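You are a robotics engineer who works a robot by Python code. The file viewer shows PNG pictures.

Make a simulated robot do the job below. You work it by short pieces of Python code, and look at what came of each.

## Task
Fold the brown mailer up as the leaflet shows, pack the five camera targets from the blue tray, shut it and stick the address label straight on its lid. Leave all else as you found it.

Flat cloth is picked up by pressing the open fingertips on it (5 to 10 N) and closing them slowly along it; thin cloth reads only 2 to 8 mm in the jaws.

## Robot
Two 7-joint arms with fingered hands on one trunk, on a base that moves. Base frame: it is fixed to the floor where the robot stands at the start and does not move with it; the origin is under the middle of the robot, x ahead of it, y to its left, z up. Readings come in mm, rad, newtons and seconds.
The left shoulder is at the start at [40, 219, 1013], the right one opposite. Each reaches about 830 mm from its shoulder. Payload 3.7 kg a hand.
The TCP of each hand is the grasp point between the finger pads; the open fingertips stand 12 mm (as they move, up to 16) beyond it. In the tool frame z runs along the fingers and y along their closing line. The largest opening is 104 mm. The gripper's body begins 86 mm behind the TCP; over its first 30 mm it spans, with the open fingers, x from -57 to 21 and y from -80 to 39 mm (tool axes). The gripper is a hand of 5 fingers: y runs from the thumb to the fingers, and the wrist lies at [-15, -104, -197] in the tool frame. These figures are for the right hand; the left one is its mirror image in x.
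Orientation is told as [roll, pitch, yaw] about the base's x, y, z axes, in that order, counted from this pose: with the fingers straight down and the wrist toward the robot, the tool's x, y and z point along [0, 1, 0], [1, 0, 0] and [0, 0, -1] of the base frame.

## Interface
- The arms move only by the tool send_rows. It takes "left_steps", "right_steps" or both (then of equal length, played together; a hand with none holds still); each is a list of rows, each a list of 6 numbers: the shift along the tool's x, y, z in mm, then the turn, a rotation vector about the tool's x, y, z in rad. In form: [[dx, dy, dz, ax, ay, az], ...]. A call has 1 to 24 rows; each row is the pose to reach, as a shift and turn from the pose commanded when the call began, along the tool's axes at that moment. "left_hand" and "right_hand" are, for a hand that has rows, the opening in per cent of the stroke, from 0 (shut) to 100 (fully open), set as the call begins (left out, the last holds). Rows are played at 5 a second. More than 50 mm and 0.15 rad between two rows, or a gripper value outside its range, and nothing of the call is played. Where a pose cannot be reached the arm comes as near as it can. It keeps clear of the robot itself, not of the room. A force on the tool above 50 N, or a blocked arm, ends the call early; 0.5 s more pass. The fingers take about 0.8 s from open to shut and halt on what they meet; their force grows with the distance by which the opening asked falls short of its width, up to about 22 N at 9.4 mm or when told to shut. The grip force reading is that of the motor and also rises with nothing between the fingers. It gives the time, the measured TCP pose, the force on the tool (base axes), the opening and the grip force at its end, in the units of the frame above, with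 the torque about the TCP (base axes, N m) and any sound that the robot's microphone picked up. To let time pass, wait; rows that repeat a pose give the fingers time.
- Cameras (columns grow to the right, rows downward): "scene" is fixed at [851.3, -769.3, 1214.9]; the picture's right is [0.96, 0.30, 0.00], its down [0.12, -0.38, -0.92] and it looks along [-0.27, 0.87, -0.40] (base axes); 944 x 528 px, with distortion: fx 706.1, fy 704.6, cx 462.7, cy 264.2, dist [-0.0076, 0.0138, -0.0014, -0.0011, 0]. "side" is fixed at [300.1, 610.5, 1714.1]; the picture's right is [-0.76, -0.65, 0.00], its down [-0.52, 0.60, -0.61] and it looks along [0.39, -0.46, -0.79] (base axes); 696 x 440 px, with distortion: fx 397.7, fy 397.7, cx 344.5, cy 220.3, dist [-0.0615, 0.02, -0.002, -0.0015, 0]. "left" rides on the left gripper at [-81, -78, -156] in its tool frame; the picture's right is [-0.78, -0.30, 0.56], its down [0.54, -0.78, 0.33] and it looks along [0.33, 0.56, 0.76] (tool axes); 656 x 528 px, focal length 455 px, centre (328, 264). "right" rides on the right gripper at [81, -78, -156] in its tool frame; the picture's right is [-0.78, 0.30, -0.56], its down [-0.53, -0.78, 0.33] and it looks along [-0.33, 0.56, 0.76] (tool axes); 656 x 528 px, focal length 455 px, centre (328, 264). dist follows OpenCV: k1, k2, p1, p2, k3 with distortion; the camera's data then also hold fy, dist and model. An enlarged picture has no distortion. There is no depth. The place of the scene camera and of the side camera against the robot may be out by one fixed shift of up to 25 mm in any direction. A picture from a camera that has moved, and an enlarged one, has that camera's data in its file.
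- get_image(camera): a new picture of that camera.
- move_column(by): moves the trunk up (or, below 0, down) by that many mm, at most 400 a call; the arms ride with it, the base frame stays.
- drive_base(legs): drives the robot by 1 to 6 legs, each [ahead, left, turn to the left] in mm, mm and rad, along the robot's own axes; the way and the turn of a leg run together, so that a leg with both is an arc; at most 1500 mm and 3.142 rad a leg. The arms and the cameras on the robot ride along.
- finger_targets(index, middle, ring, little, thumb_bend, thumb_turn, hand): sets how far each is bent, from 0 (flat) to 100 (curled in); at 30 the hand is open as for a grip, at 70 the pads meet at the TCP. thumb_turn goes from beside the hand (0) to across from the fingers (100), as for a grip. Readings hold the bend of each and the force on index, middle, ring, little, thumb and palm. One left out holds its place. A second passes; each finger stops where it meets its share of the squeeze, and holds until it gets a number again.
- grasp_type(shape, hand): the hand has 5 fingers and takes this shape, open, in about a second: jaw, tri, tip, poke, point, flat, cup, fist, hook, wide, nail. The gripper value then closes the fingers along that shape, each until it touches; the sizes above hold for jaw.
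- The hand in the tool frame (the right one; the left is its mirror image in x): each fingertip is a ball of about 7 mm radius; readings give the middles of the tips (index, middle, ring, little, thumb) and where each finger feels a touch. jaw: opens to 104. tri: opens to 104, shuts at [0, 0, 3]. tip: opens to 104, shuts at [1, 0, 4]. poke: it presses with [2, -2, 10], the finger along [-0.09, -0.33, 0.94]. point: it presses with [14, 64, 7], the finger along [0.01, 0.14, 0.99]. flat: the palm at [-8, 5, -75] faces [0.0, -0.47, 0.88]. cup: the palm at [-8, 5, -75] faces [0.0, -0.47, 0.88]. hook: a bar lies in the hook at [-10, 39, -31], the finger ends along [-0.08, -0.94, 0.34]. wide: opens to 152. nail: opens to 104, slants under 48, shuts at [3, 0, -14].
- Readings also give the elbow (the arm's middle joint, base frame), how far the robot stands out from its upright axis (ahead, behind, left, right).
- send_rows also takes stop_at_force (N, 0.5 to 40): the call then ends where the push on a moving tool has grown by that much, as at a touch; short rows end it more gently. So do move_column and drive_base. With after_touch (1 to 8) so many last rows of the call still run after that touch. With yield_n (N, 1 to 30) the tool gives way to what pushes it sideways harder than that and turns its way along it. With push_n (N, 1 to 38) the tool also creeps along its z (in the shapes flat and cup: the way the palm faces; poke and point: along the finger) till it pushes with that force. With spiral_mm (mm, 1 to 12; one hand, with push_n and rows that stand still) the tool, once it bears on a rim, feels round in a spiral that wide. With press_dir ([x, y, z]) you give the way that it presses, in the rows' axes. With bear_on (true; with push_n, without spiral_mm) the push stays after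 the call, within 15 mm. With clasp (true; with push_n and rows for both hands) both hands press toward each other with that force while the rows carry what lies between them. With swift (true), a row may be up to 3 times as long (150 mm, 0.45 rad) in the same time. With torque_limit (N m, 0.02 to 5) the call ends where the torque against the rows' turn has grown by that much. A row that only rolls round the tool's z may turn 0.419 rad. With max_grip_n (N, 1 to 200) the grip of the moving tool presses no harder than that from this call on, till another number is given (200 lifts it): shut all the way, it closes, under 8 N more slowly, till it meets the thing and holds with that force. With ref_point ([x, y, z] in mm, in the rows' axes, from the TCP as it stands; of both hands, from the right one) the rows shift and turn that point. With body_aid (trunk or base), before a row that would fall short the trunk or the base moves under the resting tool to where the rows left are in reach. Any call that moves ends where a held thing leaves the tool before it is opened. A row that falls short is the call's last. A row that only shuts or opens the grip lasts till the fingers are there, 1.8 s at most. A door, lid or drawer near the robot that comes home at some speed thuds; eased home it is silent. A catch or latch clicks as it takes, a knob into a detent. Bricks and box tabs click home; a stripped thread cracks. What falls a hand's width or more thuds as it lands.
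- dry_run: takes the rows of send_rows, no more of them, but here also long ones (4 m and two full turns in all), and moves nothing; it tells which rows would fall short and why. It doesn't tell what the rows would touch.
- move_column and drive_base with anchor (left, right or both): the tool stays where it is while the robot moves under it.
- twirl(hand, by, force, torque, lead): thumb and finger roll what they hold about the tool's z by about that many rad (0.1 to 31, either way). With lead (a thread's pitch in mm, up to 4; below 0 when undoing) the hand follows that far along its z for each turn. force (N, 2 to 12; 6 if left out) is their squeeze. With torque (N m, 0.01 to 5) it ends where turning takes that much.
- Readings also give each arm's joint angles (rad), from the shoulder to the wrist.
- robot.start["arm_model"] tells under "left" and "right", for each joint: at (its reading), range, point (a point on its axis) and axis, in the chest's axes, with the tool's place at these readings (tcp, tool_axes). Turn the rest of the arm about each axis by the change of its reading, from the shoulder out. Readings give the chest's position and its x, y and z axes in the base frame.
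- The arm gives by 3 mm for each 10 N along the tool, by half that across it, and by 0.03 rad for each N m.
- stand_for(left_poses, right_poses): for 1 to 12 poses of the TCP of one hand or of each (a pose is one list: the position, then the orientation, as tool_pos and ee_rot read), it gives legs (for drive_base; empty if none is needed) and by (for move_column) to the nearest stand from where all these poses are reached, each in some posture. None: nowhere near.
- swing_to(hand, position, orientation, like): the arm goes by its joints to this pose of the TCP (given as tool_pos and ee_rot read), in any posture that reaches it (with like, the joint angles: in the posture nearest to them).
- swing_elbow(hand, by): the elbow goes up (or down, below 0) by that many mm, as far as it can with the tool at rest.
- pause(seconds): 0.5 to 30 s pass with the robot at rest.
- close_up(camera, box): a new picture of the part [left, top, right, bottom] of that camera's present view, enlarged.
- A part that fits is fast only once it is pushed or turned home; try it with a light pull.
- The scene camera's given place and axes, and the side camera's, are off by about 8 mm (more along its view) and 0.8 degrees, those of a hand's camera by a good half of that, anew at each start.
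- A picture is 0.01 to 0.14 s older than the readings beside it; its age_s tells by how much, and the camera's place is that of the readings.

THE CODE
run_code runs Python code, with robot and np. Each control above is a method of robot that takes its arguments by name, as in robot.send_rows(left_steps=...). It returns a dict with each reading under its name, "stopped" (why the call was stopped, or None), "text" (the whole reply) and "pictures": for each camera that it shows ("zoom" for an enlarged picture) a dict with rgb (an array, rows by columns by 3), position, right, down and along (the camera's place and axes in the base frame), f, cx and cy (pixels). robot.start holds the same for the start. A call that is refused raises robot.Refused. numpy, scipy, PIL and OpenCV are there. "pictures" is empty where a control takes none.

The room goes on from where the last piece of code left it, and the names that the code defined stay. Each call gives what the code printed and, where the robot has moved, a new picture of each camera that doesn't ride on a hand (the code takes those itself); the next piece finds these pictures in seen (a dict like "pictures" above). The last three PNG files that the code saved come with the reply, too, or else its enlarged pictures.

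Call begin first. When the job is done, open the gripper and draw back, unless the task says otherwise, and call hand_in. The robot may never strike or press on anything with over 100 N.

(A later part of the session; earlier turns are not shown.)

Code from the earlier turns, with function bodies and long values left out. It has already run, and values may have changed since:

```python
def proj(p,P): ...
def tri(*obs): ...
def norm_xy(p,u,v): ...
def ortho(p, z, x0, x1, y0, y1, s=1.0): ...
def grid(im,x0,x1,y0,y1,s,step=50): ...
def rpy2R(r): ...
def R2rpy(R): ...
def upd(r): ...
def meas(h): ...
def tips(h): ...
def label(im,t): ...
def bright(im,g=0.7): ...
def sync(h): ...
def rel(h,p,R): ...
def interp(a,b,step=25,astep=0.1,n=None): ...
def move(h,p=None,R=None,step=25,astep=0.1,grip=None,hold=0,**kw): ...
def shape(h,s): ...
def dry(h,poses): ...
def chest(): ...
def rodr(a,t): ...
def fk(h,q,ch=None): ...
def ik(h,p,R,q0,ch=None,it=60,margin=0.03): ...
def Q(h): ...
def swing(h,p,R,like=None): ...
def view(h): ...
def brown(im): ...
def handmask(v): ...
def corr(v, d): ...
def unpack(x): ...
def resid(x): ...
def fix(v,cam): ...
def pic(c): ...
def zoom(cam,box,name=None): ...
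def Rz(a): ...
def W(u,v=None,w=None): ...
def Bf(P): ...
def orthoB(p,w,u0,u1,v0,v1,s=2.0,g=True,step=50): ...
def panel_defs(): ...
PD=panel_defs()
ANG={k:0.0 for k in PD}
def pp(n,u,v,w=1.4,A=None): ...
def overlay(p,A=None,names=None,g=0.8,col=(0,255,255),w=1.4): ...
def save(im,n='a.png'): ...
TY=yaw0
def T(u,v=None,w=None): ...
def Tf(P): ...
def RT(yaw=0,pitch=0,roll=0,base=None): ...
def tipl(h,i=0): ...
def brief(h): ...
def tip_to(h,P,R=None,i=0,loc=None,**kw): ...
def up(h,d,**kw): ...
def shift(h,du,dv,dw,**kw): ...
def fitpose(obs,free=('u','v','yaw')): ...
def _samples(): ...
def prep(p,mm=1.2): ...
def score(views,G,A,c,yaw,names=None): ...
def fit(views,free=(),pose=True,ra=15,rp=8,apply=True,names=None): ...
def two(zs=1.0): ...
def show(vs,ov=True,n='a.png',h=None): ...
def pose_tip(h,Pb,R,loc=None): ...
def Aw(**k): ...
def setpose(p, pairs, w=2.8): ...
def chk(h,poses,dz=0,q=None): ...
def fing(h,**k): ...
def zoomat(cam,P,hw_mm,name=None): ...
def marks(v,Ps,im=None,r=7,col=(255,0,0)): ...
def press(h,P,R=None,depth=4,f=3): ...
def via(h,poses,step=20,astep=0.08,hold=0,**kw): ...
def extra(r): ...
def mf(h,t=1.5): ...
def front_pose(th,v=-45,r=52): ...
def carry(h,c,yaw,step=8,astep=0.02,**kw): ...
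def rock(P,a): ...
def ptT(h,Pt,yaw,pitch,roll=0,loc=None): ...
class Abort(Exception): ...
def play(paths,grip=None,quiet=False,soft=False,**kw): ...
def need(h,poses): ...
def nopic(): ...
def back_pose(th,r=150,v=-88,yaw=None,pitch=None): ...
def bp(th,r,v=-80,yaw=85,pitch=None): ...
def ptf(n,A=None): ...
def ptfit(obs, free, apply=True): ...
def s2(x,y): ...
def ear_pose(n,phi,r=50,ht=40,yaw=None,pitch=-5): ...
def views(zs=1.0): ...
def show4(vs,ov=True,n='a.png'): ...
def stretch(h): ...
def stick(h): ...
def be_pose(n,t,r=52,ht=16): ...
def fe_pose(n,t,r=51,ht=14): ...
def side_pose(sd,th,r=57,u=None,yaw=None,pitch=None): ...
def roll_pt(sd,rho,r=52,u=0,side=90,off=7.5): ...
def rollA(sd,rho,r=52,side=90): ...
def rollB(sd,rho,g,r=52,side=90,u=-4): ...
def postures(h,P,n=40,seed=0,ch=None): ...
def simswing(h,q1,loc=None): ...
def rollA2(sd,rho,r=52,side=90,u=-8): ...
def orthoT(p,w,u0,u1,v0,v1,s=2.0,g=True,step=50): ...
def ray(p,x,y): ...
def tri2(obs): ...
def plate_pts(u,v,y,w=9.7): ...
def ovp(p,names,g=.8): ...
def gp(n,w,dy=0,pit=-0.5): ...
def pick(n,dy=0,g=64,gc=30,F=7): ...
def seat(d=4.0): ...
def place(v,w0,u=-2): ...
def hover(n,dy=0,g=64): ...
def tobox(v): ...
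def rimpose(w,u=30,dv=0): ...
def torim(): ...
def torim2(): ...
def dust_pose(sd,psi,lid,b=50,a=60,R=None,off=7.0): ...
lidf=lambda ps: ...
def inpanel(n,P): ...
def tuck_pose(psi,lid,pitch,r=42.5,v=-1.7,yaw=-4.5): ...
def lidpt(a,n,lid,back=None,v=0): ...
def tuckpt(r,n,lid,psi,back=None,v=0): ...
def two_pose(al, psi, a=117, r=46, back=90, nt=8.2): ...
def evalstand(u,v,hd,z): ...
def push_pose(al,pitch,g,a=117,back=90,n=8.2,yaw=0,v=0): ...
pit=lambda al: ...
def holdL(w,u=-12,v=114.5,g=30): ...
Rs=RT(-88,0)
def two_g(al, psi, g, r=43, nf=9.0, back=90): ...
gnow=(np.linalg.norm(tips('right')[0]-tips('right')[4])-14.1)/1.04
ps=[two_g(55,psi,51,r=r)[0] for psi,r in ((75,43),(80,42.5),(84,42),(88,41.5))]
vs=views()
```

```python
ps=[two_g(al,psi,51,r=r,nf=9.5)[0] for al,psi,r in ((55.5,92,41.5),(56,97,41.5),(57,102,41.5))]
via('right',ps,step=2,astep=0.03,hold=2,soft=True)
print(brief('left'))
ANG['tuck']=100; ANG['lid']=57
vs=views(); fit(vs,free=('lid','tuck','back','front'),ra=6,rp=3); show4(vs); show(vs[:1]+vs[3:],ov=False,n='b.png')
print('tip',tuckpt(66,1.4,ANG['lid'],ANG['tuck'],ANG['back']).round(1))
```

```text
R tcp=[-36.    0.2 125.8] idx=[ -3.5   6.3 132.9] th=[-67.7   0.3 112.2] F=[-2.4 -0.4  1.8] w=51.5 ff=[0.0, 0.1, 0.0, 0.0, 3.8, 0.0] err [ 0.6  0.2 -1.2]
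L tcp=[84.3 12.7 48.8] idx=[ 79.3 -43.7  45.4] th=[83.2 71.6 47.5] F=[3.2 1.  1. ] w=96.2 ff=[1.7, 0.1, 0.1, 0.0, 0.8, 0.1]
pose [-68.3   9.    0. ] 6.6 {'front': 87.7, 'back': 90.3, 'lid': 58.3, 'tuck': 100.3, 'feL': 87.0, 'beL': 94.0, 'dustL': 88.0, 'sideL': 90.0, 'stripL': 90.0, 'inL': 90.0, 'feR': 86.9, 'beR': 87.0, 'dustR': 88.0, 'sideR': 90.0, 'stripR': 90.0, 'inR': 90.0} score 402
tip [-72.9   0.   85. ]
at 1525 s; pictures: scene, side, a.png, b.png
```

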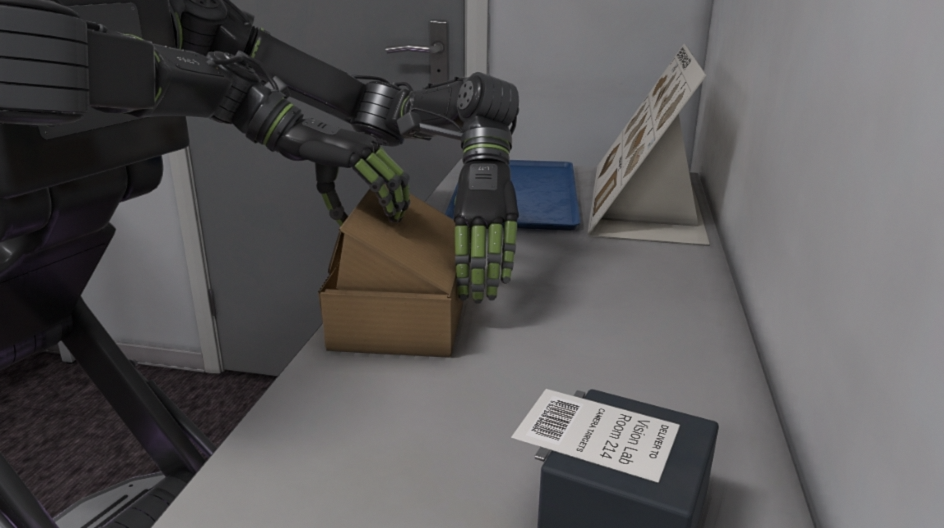

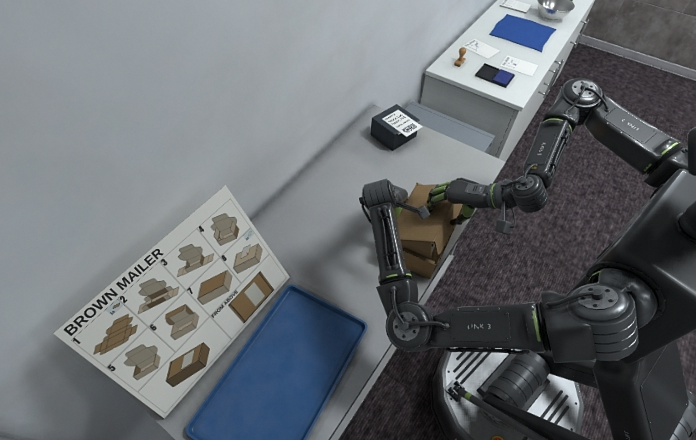

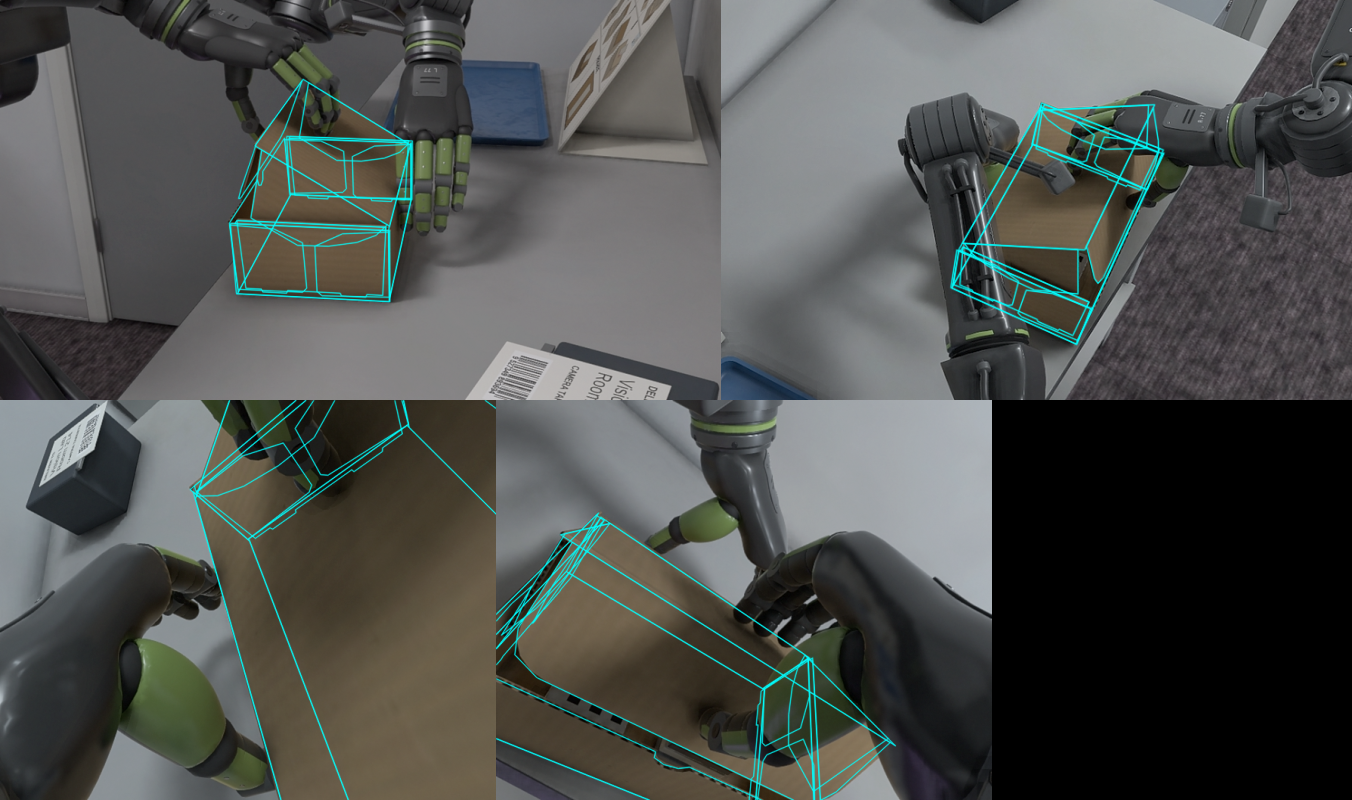

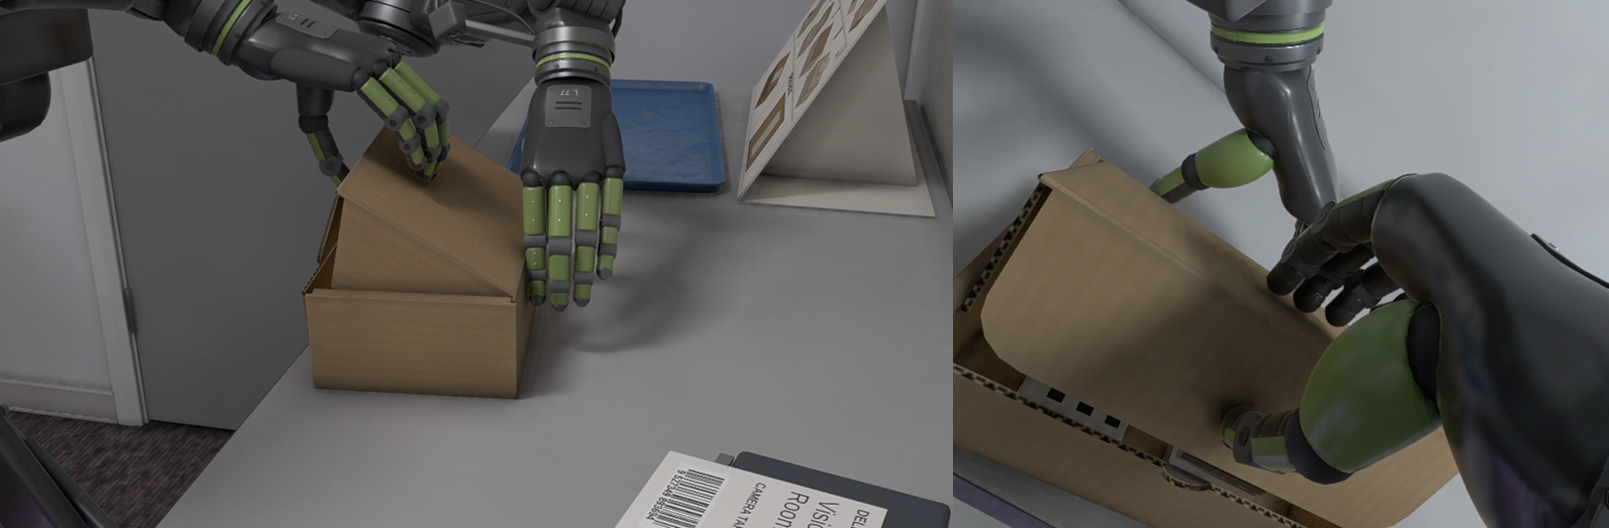

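```python
ps=[two_g(al,psi,51,r=r,nf=9.5)[0] for al,psi,r in ((58.5,104,42),(60,105,42))]
via('right',ps,step=1.5,astep=0.03,hold=2,soft=True)
print(brief('left'))
ANG['tuck']=103; ANG['lid']=60.5
vs=views(); fit(vs,free=('lid','tuck','back','front'),ra=4,rp=2)
print('tip',tuckpt(66,1.4,ANG['lid'],ANG['tuck'],ANG['back']).round(1))
z=zoomat('scene',W(-72,0,85),45); z2=zoomat('right',W(-72,30,80),130); z3=zoomat('side',W(-72,60,80),40)
show([z,z2,z3],ov=False,h=560); show([z,z2,z3],ov=True,h=560,n='b.png')
```

```text
R tcp=[-38.5   0.9 118.3] idx=[ -6.5   7.1 127.3] th=[-69.3   1.1 102.7] F=[-2.4  0.5  1.6] w=52.3 ff=[0.0, 0.0, 0.0, 0.0, 3.1, 0.1] err [-0.9  0.9 -1.8]
L tcp=[83.2 11.8 48.8] idx=[ 79.6 -49.3  46.8] th=[81.1 67.3 46.8] F=[ 4.2 -0.8 -1.2] w=91.7 ff=[2.0, 0.0, 0.0, 0.0, 1.5, 0.0]
pose [-68.5   9.    0. ] 6.9 {'front': 88.5, 'back': 90.3, 'lid': 60.9, 'tuck': 104.3, 'feL': 87.0, 'beL': 94.0, 'dustL': 88.0, 'sideL': 90.0, 'stripL': 90.0, 'inL': 90.0, 'feR': 86.9, 'beR': 87.0, 'dustR': 88.0, 'sideR': 90.0, 'stripR': 90.0, 'inR': 90.0} score 406
tip [-68.9   0.   77.2]
at 1533 s; pictures: scene, side
```

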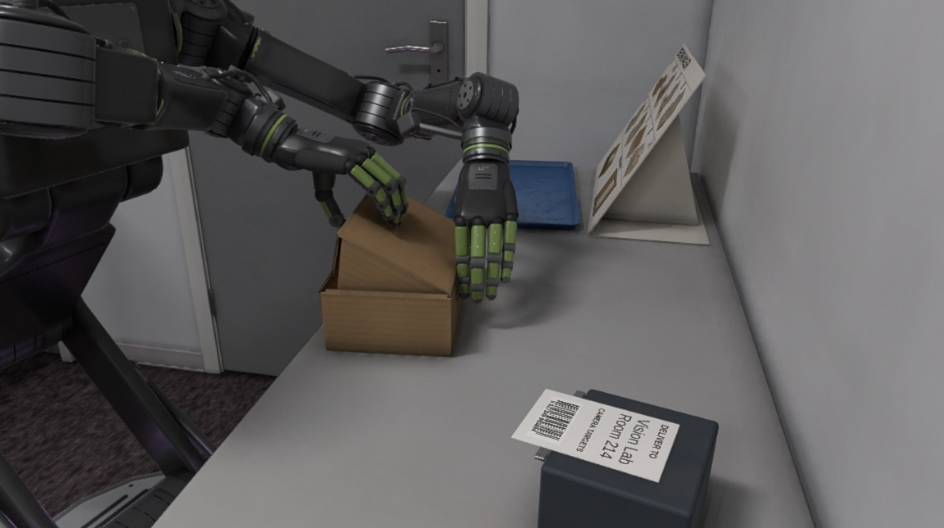

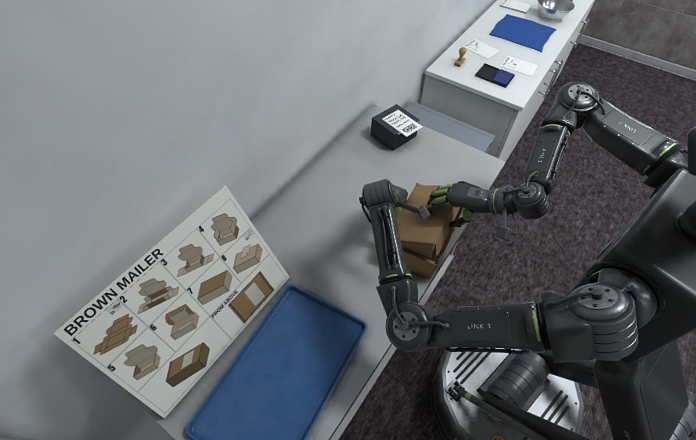

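```python
print(z['rgb'].shape,z2['rgb'].shape,z3['rgb'].shape)
show([z,z2],ov=False,h=500,n='c.png')
```

```text
(523, 944, 3) (528, 656, 3) (441, 696, 3)
at 1533 s; pictures: c.png
```

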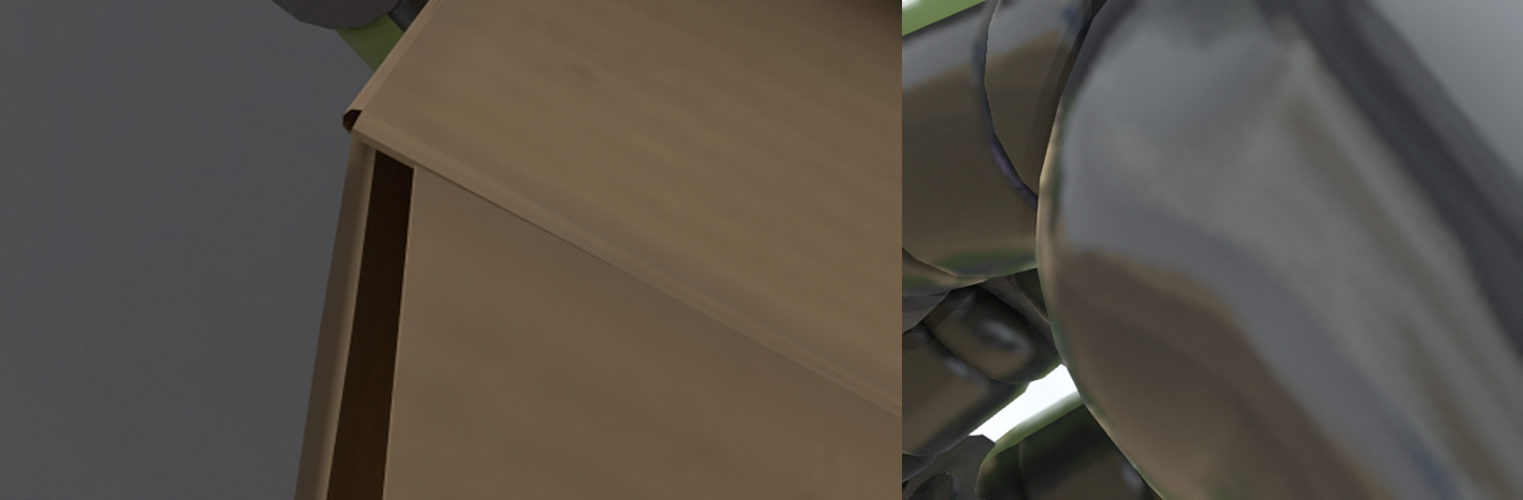

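```python
print(proj(vs[3],W(np.array([[-72,30,80.]]))))
z=zoom('scene',[285,225,395,305]); p=pic('right')
show([z,p],ov=False,h=528,n='d.png')
```

```text
[[187.979 431.331]]
at 1536 s; pictures: d.png
```

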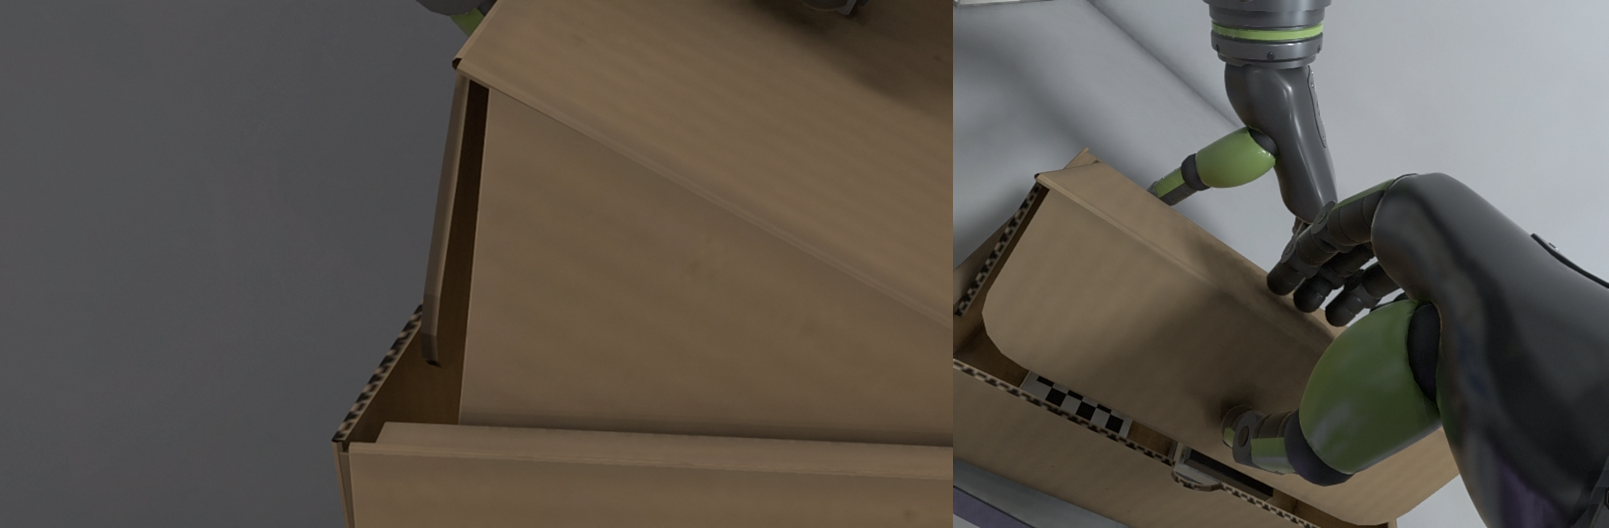

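```python
ps=[two_g(al,psi,52,r=r,nf=nf)[0] for al,psi,r,nf in ((62,104,42,9),(64,103,42,8.5),(66.5,101,41,8),(69,99,40,8))]
for P in ps: print(Bf(P[0]).round(1))
via('right',ps,step=2,astep=0.03,hold=2,soft=True)
print(brief('left'))
ANG['tuck']=99; ANG['lid']=69.5
vs=views(); fit(vs,free=('lid','tuck','back','front'),ra=5,rp=2)
print('tip',tuckpt(66,1.4,ANG['lid'],ANG['tuck'],ANG['back']).round(1))
z=zoom('scene',[285,225,395,305]); show([z,vs[3]],ov=False,h=528,n='a.png')
```

```text
[-38.9  -0.  115.9]
[-40.8  -0.  112. ]
[-43.   -0.  107.6]
[-45.1   0.  103.5]
R tcp=[-44.8   0.5 103.2] idx=[-13.5   6.6 114.5] th=[-73.7   0.2  85. ] F=[-0.9  0.2  0.9] w=52.7 ff=[0.3, 0.1, 0.0, 0.0, 2.1, 0.0] err [ 0.4  0.5 -0.3]
L tcp=[83.7 12.2 49.5] idx=[ 79.1 -39.9  44.6] th=[79.6 67.8 48.5] F=[ 3.1 -0.7  0.6] w=90.9 ff=[1.9, 0.1, 0.0, 0.0, 0.9, 0.0]
pose [-68.6   9.6   0. ] 7.0 {'front': 85.7, 'back': 90.3, 'lid': 68.8, 'tuck': 98.8, 'feL': 87.0, 'beL': 94.0, 'dustL': 88.0, 'sideL': 90.0, 'stripL': 90.0, 'inL': 90.0, 'feR': 86.9, 'beR': 87.0, 'dustR': 88.0, 'sideR': 90.0, 'stripR': 90.0, 'inR': 90.0} score 396
tip [-74.4   0.   59. ]
at 1545 s; pictures: scene, side, a.png
```

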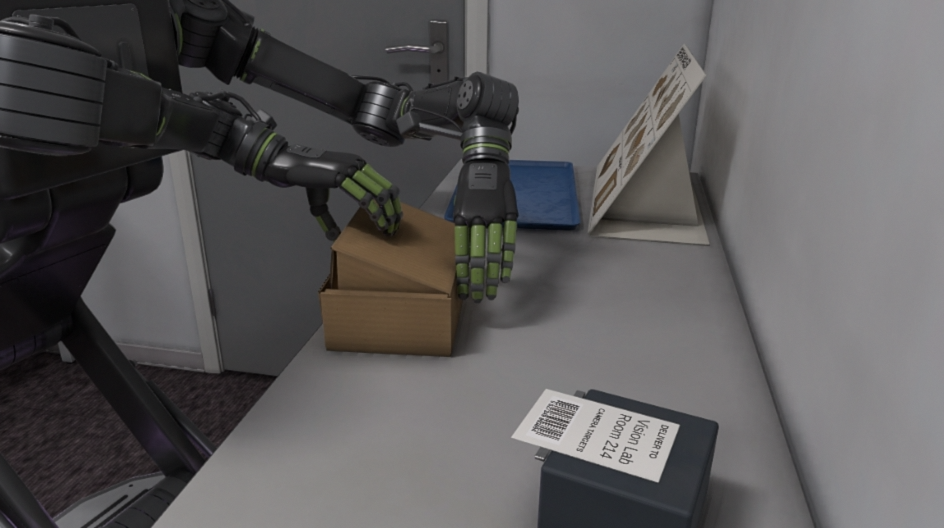

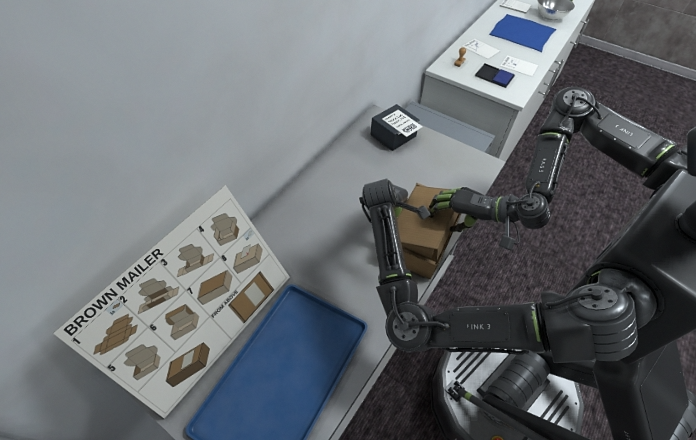

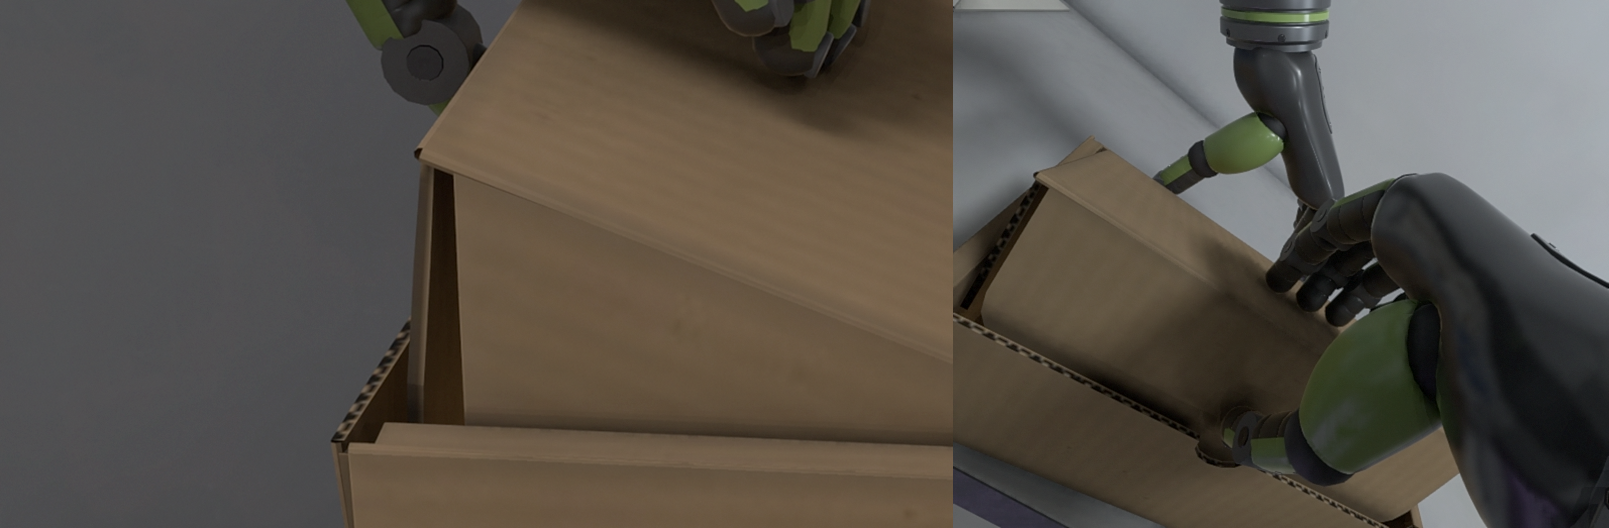

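```python
fing('right',thumb_bend=42); sync('right'); sync('left'); print(brief('right')); print(brief('left'))
vs=views(); fit(vs,free=('lid','tuck','back','front'),ra=5,rp=2)
z=zoom('scene',[285,225,395,305]); show([z,vs[3]],ov=False,h=528,n='b.png')
```

```text
R tcp=[-44.9   0.1 102.9] idx=[-13.5   6.  114.4] th=[-84.1  -2.   80.3] F=[ 0.3  0.6 -0.7] w=63.1 ff=[0.0, 0.0, 0.0, 0.0, 0.0, 0.1]
L tcp=[83.5 11.6 49.6] idx=[ 78.8 -46.9  46.7] th=[82.1 70.9 47.9] F=[ 0.2 -0.1 -0.3] w=101.7 ff=[0.3, 0.0, 0.1, 0.0, 0.1, 0.0]
pose [-70.2   8.6   0. ] 7.3 {'front': 87.4, 'back': 90.0, 'lid': 68.8, 'tuck': 98.8, 'feL': 87.0, 'beL': 94.0, 'dustL': 88.0, 'sideL': 90.0, 'stripL': 90.0, 'inL': 90.0, 'feR': 86.9, 'beR': 87.0, 'dustR': 88.0, 'sideR': 90.0, 'stripR': 90.0, 'inR': 90.0} score 393
at 1548 s; pictures: scene, side, b.png
```

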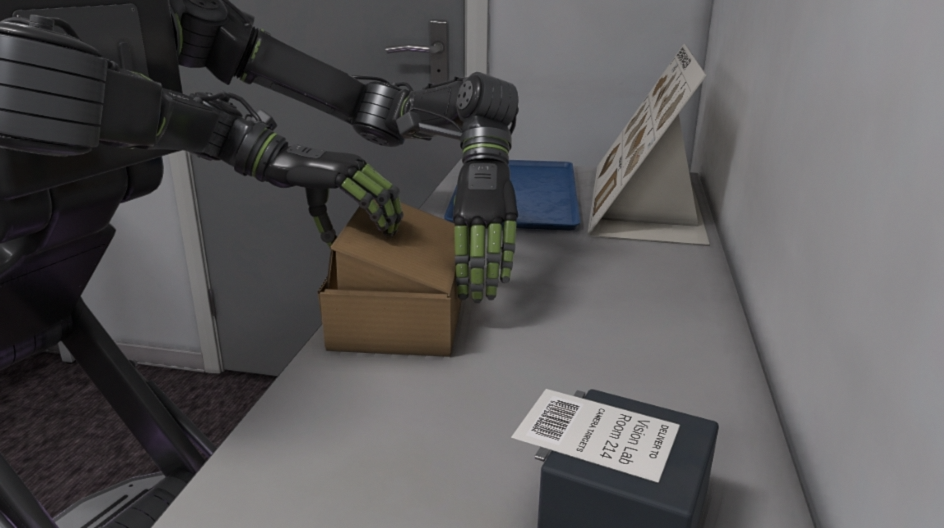

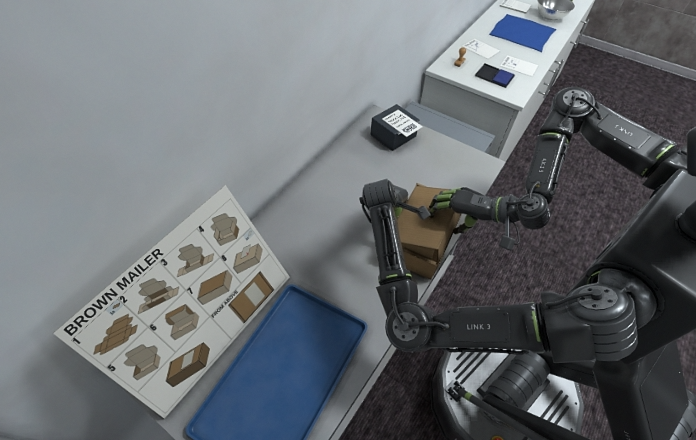

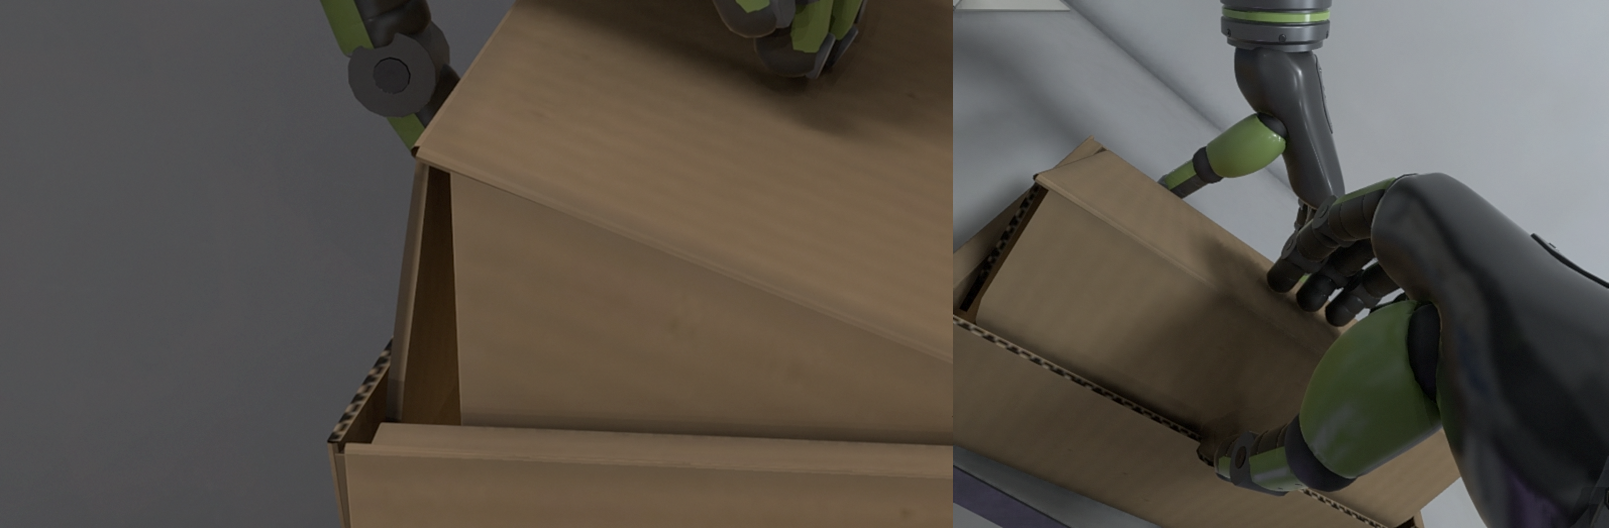

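```python
fing('right',thumb_bend=34); sync('right')
loc=np.array([-3,33.1,3.3])
def pl(al,pitch,a=118,n=8.2,v=0): return pose_tip('right',lidpt(a,n,al,90,v),RT(0,pitch),loc=loc)
via('right',[pl(68.8,-15,108,11),pl(68.8,-3,118,10.5)],step=4,astep=0.05)
via('right',[pl(al,-3) for al in (70,73,76,79,82,85)],step=2,hold=2,stop_at_force=10)
ANG['lid']=85; ANG['tuck']=92
vs=views(); fit(vs,free=('lid','back','front'),ra=5,rp=2)
z=zoom('scene',[285,245,485,365]); show([z,vs[3]],ov=False,h=528,n='a.png')
```

```text
R tcp=[-68.5   4.2 130. ] idx=[-35.1  10.3 128.3] th=[-121.8   -0.2  123.9] F=[-0.5  0.8  0.1] w=72.5 ff=[0.0, 0.1, 0.1, 0.0, 0.0, 0.0] err [-0.5  1.2  2.6]
R tcp=[-78.5   4.8  93.3] idx=[-45.1  10.7  91.8] th=[-131.8    0.5   87. ] F=[ 0.8 -0.5  1.4] w=72.5 ff=[0.0, 1.2, 0.0, 0.1, 0.0, 0.0] err [ 0.   1.8 -0.1]
pose [-70.7   9.    0. ] 7.2 {'front': 87.2, 'back': 90.3, 'lid': 85.0, 'tuck': 92.0, 'feL': 87.0, 'beL': 94.0, 'dustL': 88.0, 'sideL': 90.0, 'stripL': 90.0, 'inL': 90.0, 'feR': 86.9, 'beR': 87.0, 'dustR': 88.0, 'sideR': 90.0, 'stripR': 90.0, 'inR': 90.0} score 484
at 1557 s; pictures: scene, side, a.png
```

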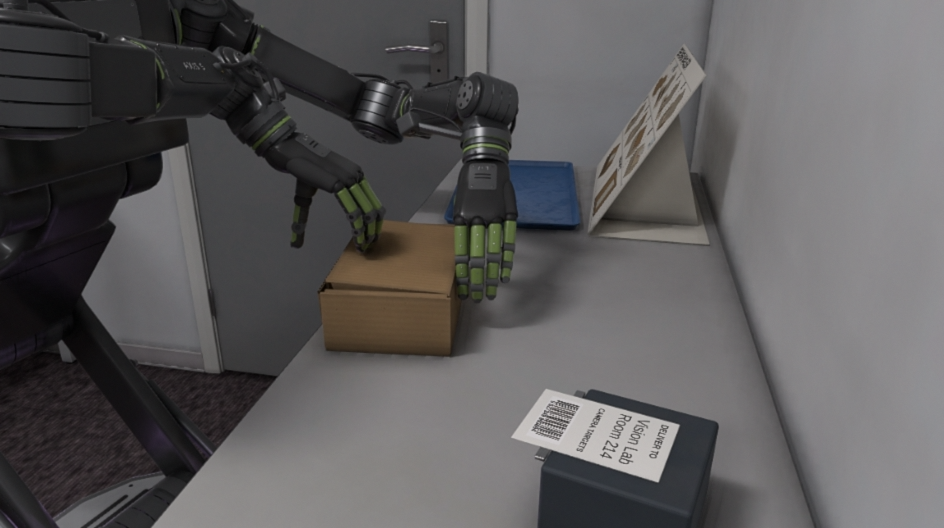

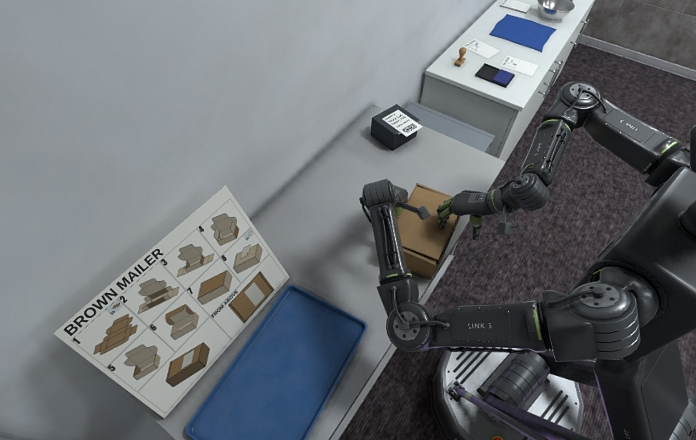

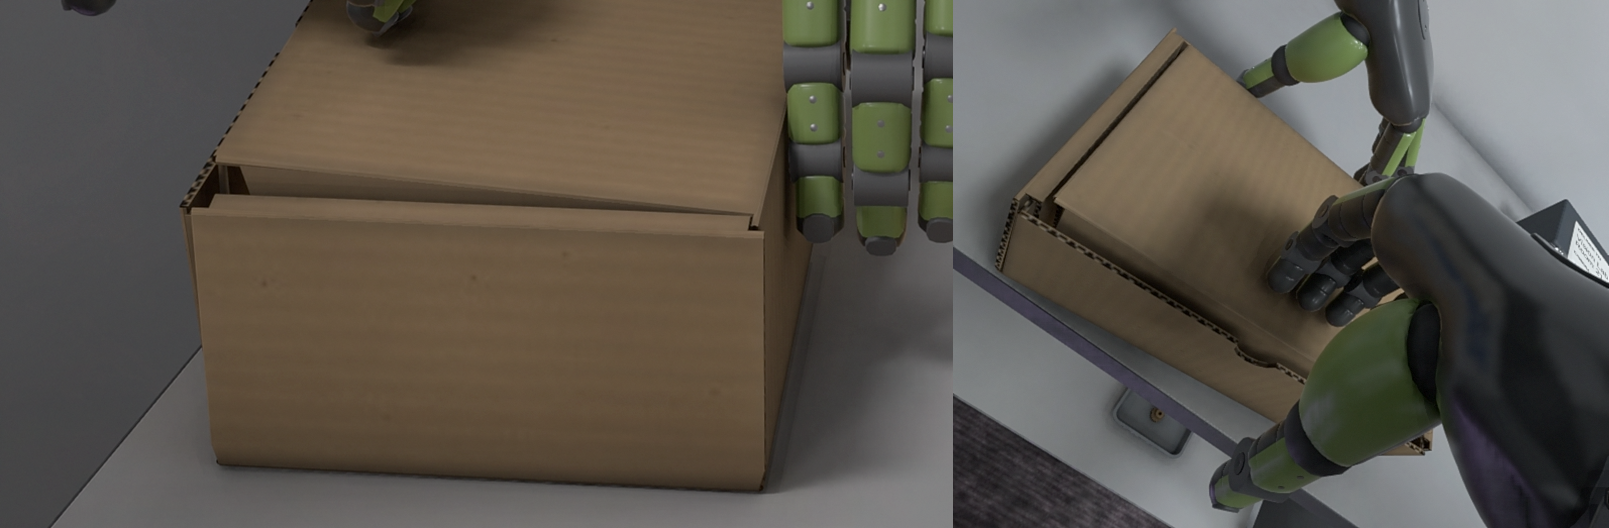

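```python
via('right',[pl(al,-3) for al in (87,89,90,91,92)],step=1,hold=3,stop_at_force=8)
mf('right',2)
ANG['lid']=91; ANG['tuck']=90
vs=views(); fit(vs,free=('lid','back','front'),ra=4,rp=2)
z=zoom('scene',[285,245,485,365]); show([z,vs[3]],ov=False,h=528,n='b.png')
```

```text
R tcp=[-80.4   3.7  81.2] idx=[-47.    9.6  79.9] th=[-133.7   -0.7   74.5] F=[ 0.1 -1.3  5.6] w=72.5 ff=[0.1, 4.1, 0.0, 0.1, 0.0, 0.0] err [-0.5  0.7  2.2]
right meanF [ 0.64 -0.97  3.94] [0.0, 4.0, 0.1, 0.1, 0.0, 0.0] [None, [-7.8, 33.5, 10.7], None, None, None]
pose [-70.4   9.1   0. ] 7.5 {'front': 87.1, 'back': 89.9, 'lid': 91.0, 'tuck': 90.0, 'feL': 87.0, 'beL': 94.0, 'dustL': 88.0, 'sideL': 90.0, 'stripL': 90.0, 'inL': 90.0, 'feR': 86.9, 'beR': 87.0, 'dustR': 88.0, 'sideR': 90.0, 'stripR': 90.0, 'inR': 90.0} score 492
at 1564 s; pictures: scene, side, b.png
```

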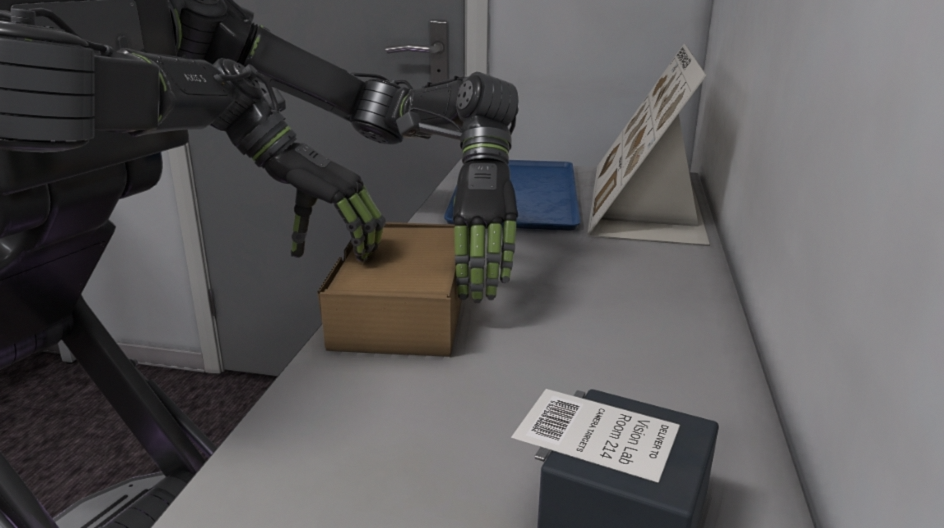

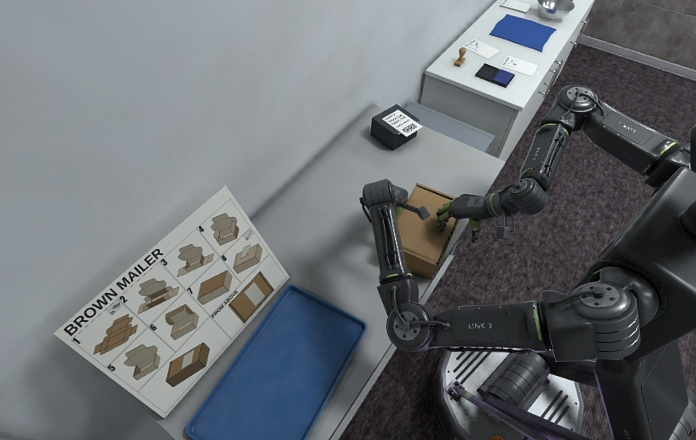

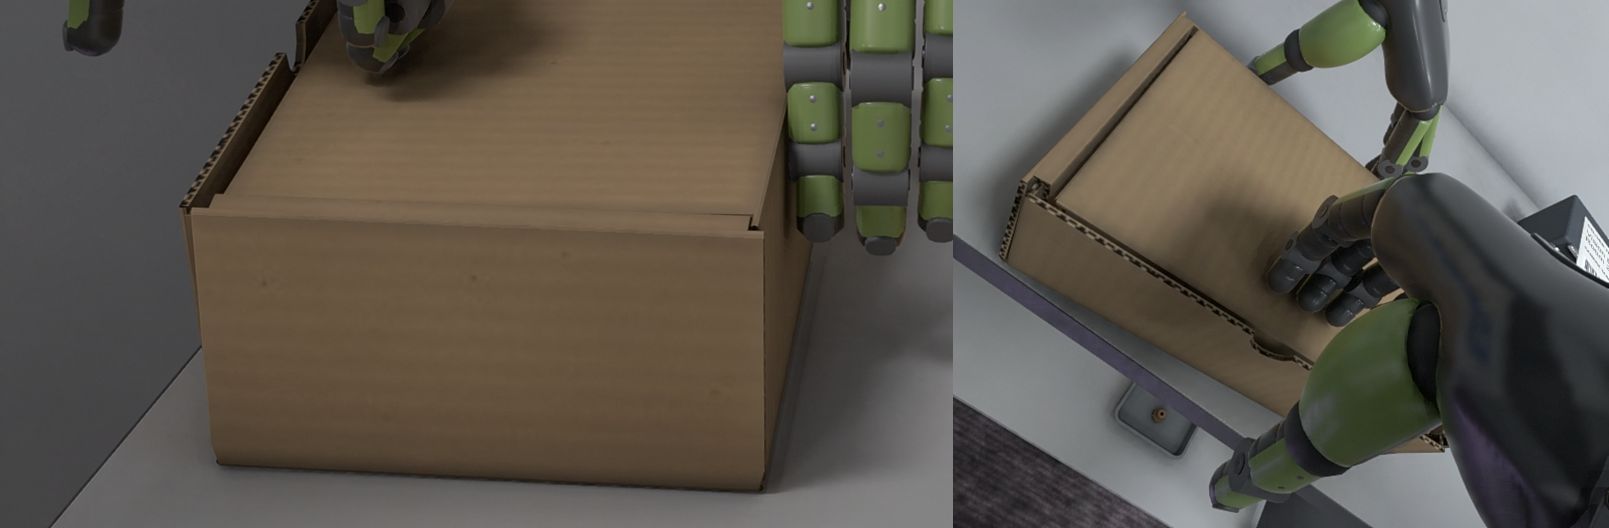

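```python
robot.pause(seconds=3)
up('right',8,step=1,quiet=True); up('right',30,step=8)
for k in range(3):
    vs=views(); fit(vs,free=('lid',),ra=5,rp=1)
    upd(robot.pause(seconds=8))
vs=views(); fit(vs,free=('lid',),ra=5,rp=1)
z=zoom('scene',[285,245,485,365]); show([z,vs[3]],ov=False,h=528,n='a.png')
```

```text
R tcp=[-81.8   2.7 116.9] idx=[-48.4   8.6 115.3] th=[-135.1   -1.6  110.7] F=[-0.7  0.2 -0.2] w=72.5 ff=[0.1, 0.0, 0.1, 0.0, 0.0, 0.0] err [-1.5 -0.6 -0.1]
pose [-70.1   8.1   0. ] 7.3 {'front': 87.1, 'back': 89.9, 'lid': 91.4, 'tuck': 90.0, 'feL': 87.0, 'beL': 94.0, 'dustL': 88.0, 'sideL': 90.0, 'stripL': 90.0, 'inL': 90.0, 'feR': 86.9, 'beR': 87.0, 'dustR': 88.0, 'sideR': 90.0, 'stripR': 90.0, 'inR': 90.0} score 518
pose [-70.   8.   0.] 7.3 {'front': 87.1, 'back': 89.9, 'lid': 91.3, 'tuck': 90.0, 'feL': 87.0, 'beL': 94.0, 'dustL': 88.0, 'sideL': 90.0, 'stripL': 90.0, 'inL': 90.0, 'feR': 86.9, 'beR': 87.0, 'dustR': 88.0, 'sideR': 90.0, 'stripR': 90.0, 'inR': 90.0} score 519
pose [-70.   8.   0.] 7.3 {'front': 87.1, 'back': 89.9, 'lid': 91.3, 'tuck': 90.0, 'feL': 87.0, 'beL': 94.0, 'dustL': 88.0, 'sideL': 90.0, 'stripL': 90.0, 'inL': 90.0, 'feR': 86.9, 'beR': 87.0, 'dustR': 88.0, 'sideR': 90.0, 'stripR': 90.0, 'inR': 90.0} score 520
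pose [-70.4   7.9   0. ] 7.3 {'front': 87.1, 'back': 89.9, 'lid': 91.3, 'tuck': 90.0, 'feL': 87.0, 'beL': 94.0, 'dustL': 88.0, 'sideL': 90.0, 'stripL': 90.0, 'inL': 90.0, 'feR': 86.9, 'beR': 87.0, 'dustR': 88.0, 'sideR': 90.0, 'stripR': 90.0, 'inR': 90.0} score 518
at 1594 s; pictures: scene, side, a.png
```

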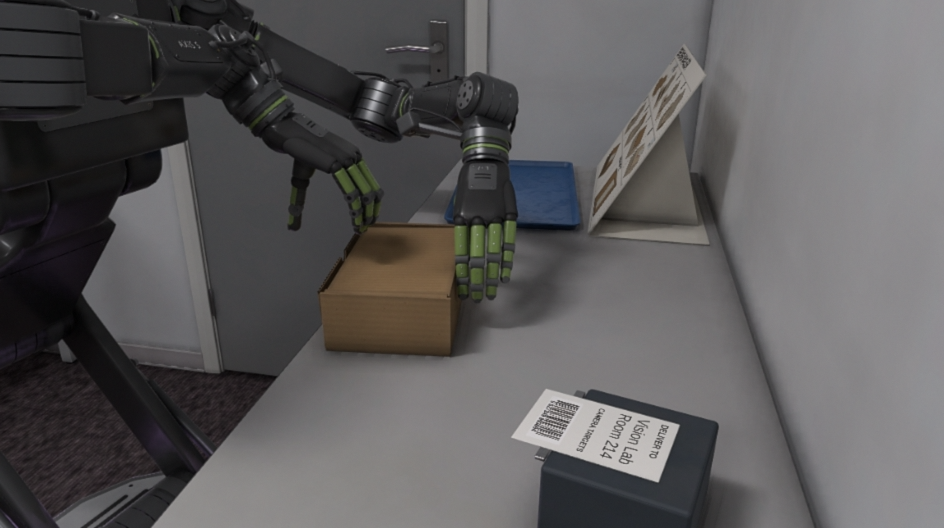

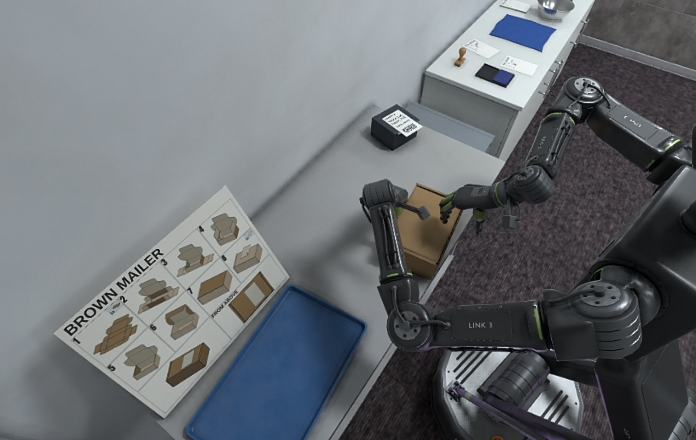

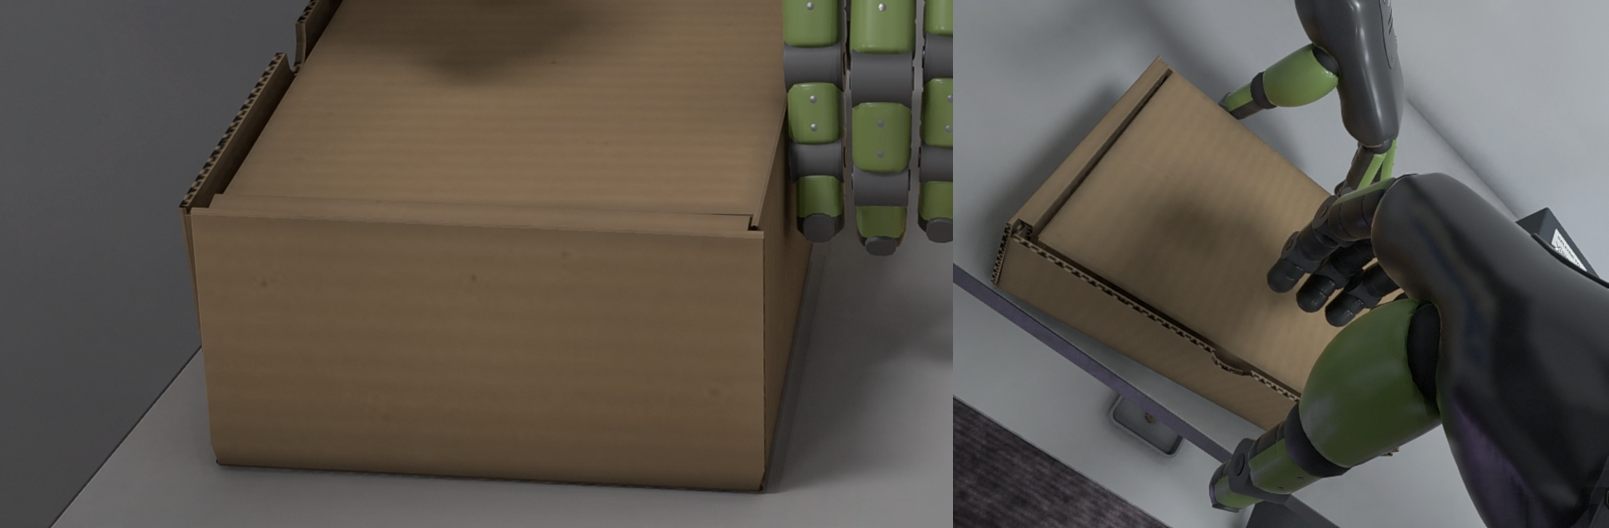

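```python
sync('left'); sync('right')
shift('left',8,0,0,step=4,quiet=True)
move('left',T(-20+84,17,50),RT(-88,0,base=TY),step=12,astep=0.04,grip=100)
Rp=RT(-4,-35)
via('right',[(W(-110,22,135),RT(-2,-20))],grip={'right':0},step=12,astep=0.06)
via('right',[(W(-108,24,110),Rp),(W(-102,24,42),Rp)],step=12,astep=0.06)
print(Bf(tips('right')).round(1))
vs=views(); show4(vs)
```

```text
L tcp=[133.2  -8.   48.1] idx=[122.  -65.4  45. ] th=[138.6  51.2  46.7] F=[-0.7 -0.2  0.6] w=102.0 ff=[0.0, 0.0, 0.0, 0.1, 0.0, 0.0] err [-1.2  0.  -1.9]
R tcp=[-107.2   22.   136. ] idx=[-95.3  27.8 136. ] th=[-134.    23.3  122.9] F=[-0.4 -0.2  0. ] w=21.7 ff=[0.0, 0.0, 0.0, 0.0, 0.1, 0.0] err [2.8 0.  1. ]
R tcp=[-101.2   25.3   41.6] idx=[-99.4  31.5  38.4] th=[-99.2  22.4  43.9] F=[ 0.3  0.3 -1.1] w=0.0 ff=[0.0, 0.0, 0.0, 0.0, 0.0, 0.0] err [ 0.8  1.3 -0.4]
[[ -99.4   31.5   38.4]
 [ -96.9   13.2   40.7]
 [-101.    -2.2   43.1]
 [-106.2  -17.6   54.2]
 [ -99.2   22.4   43.9]]
at 1601 s; pictures: scene, side, a.png
```

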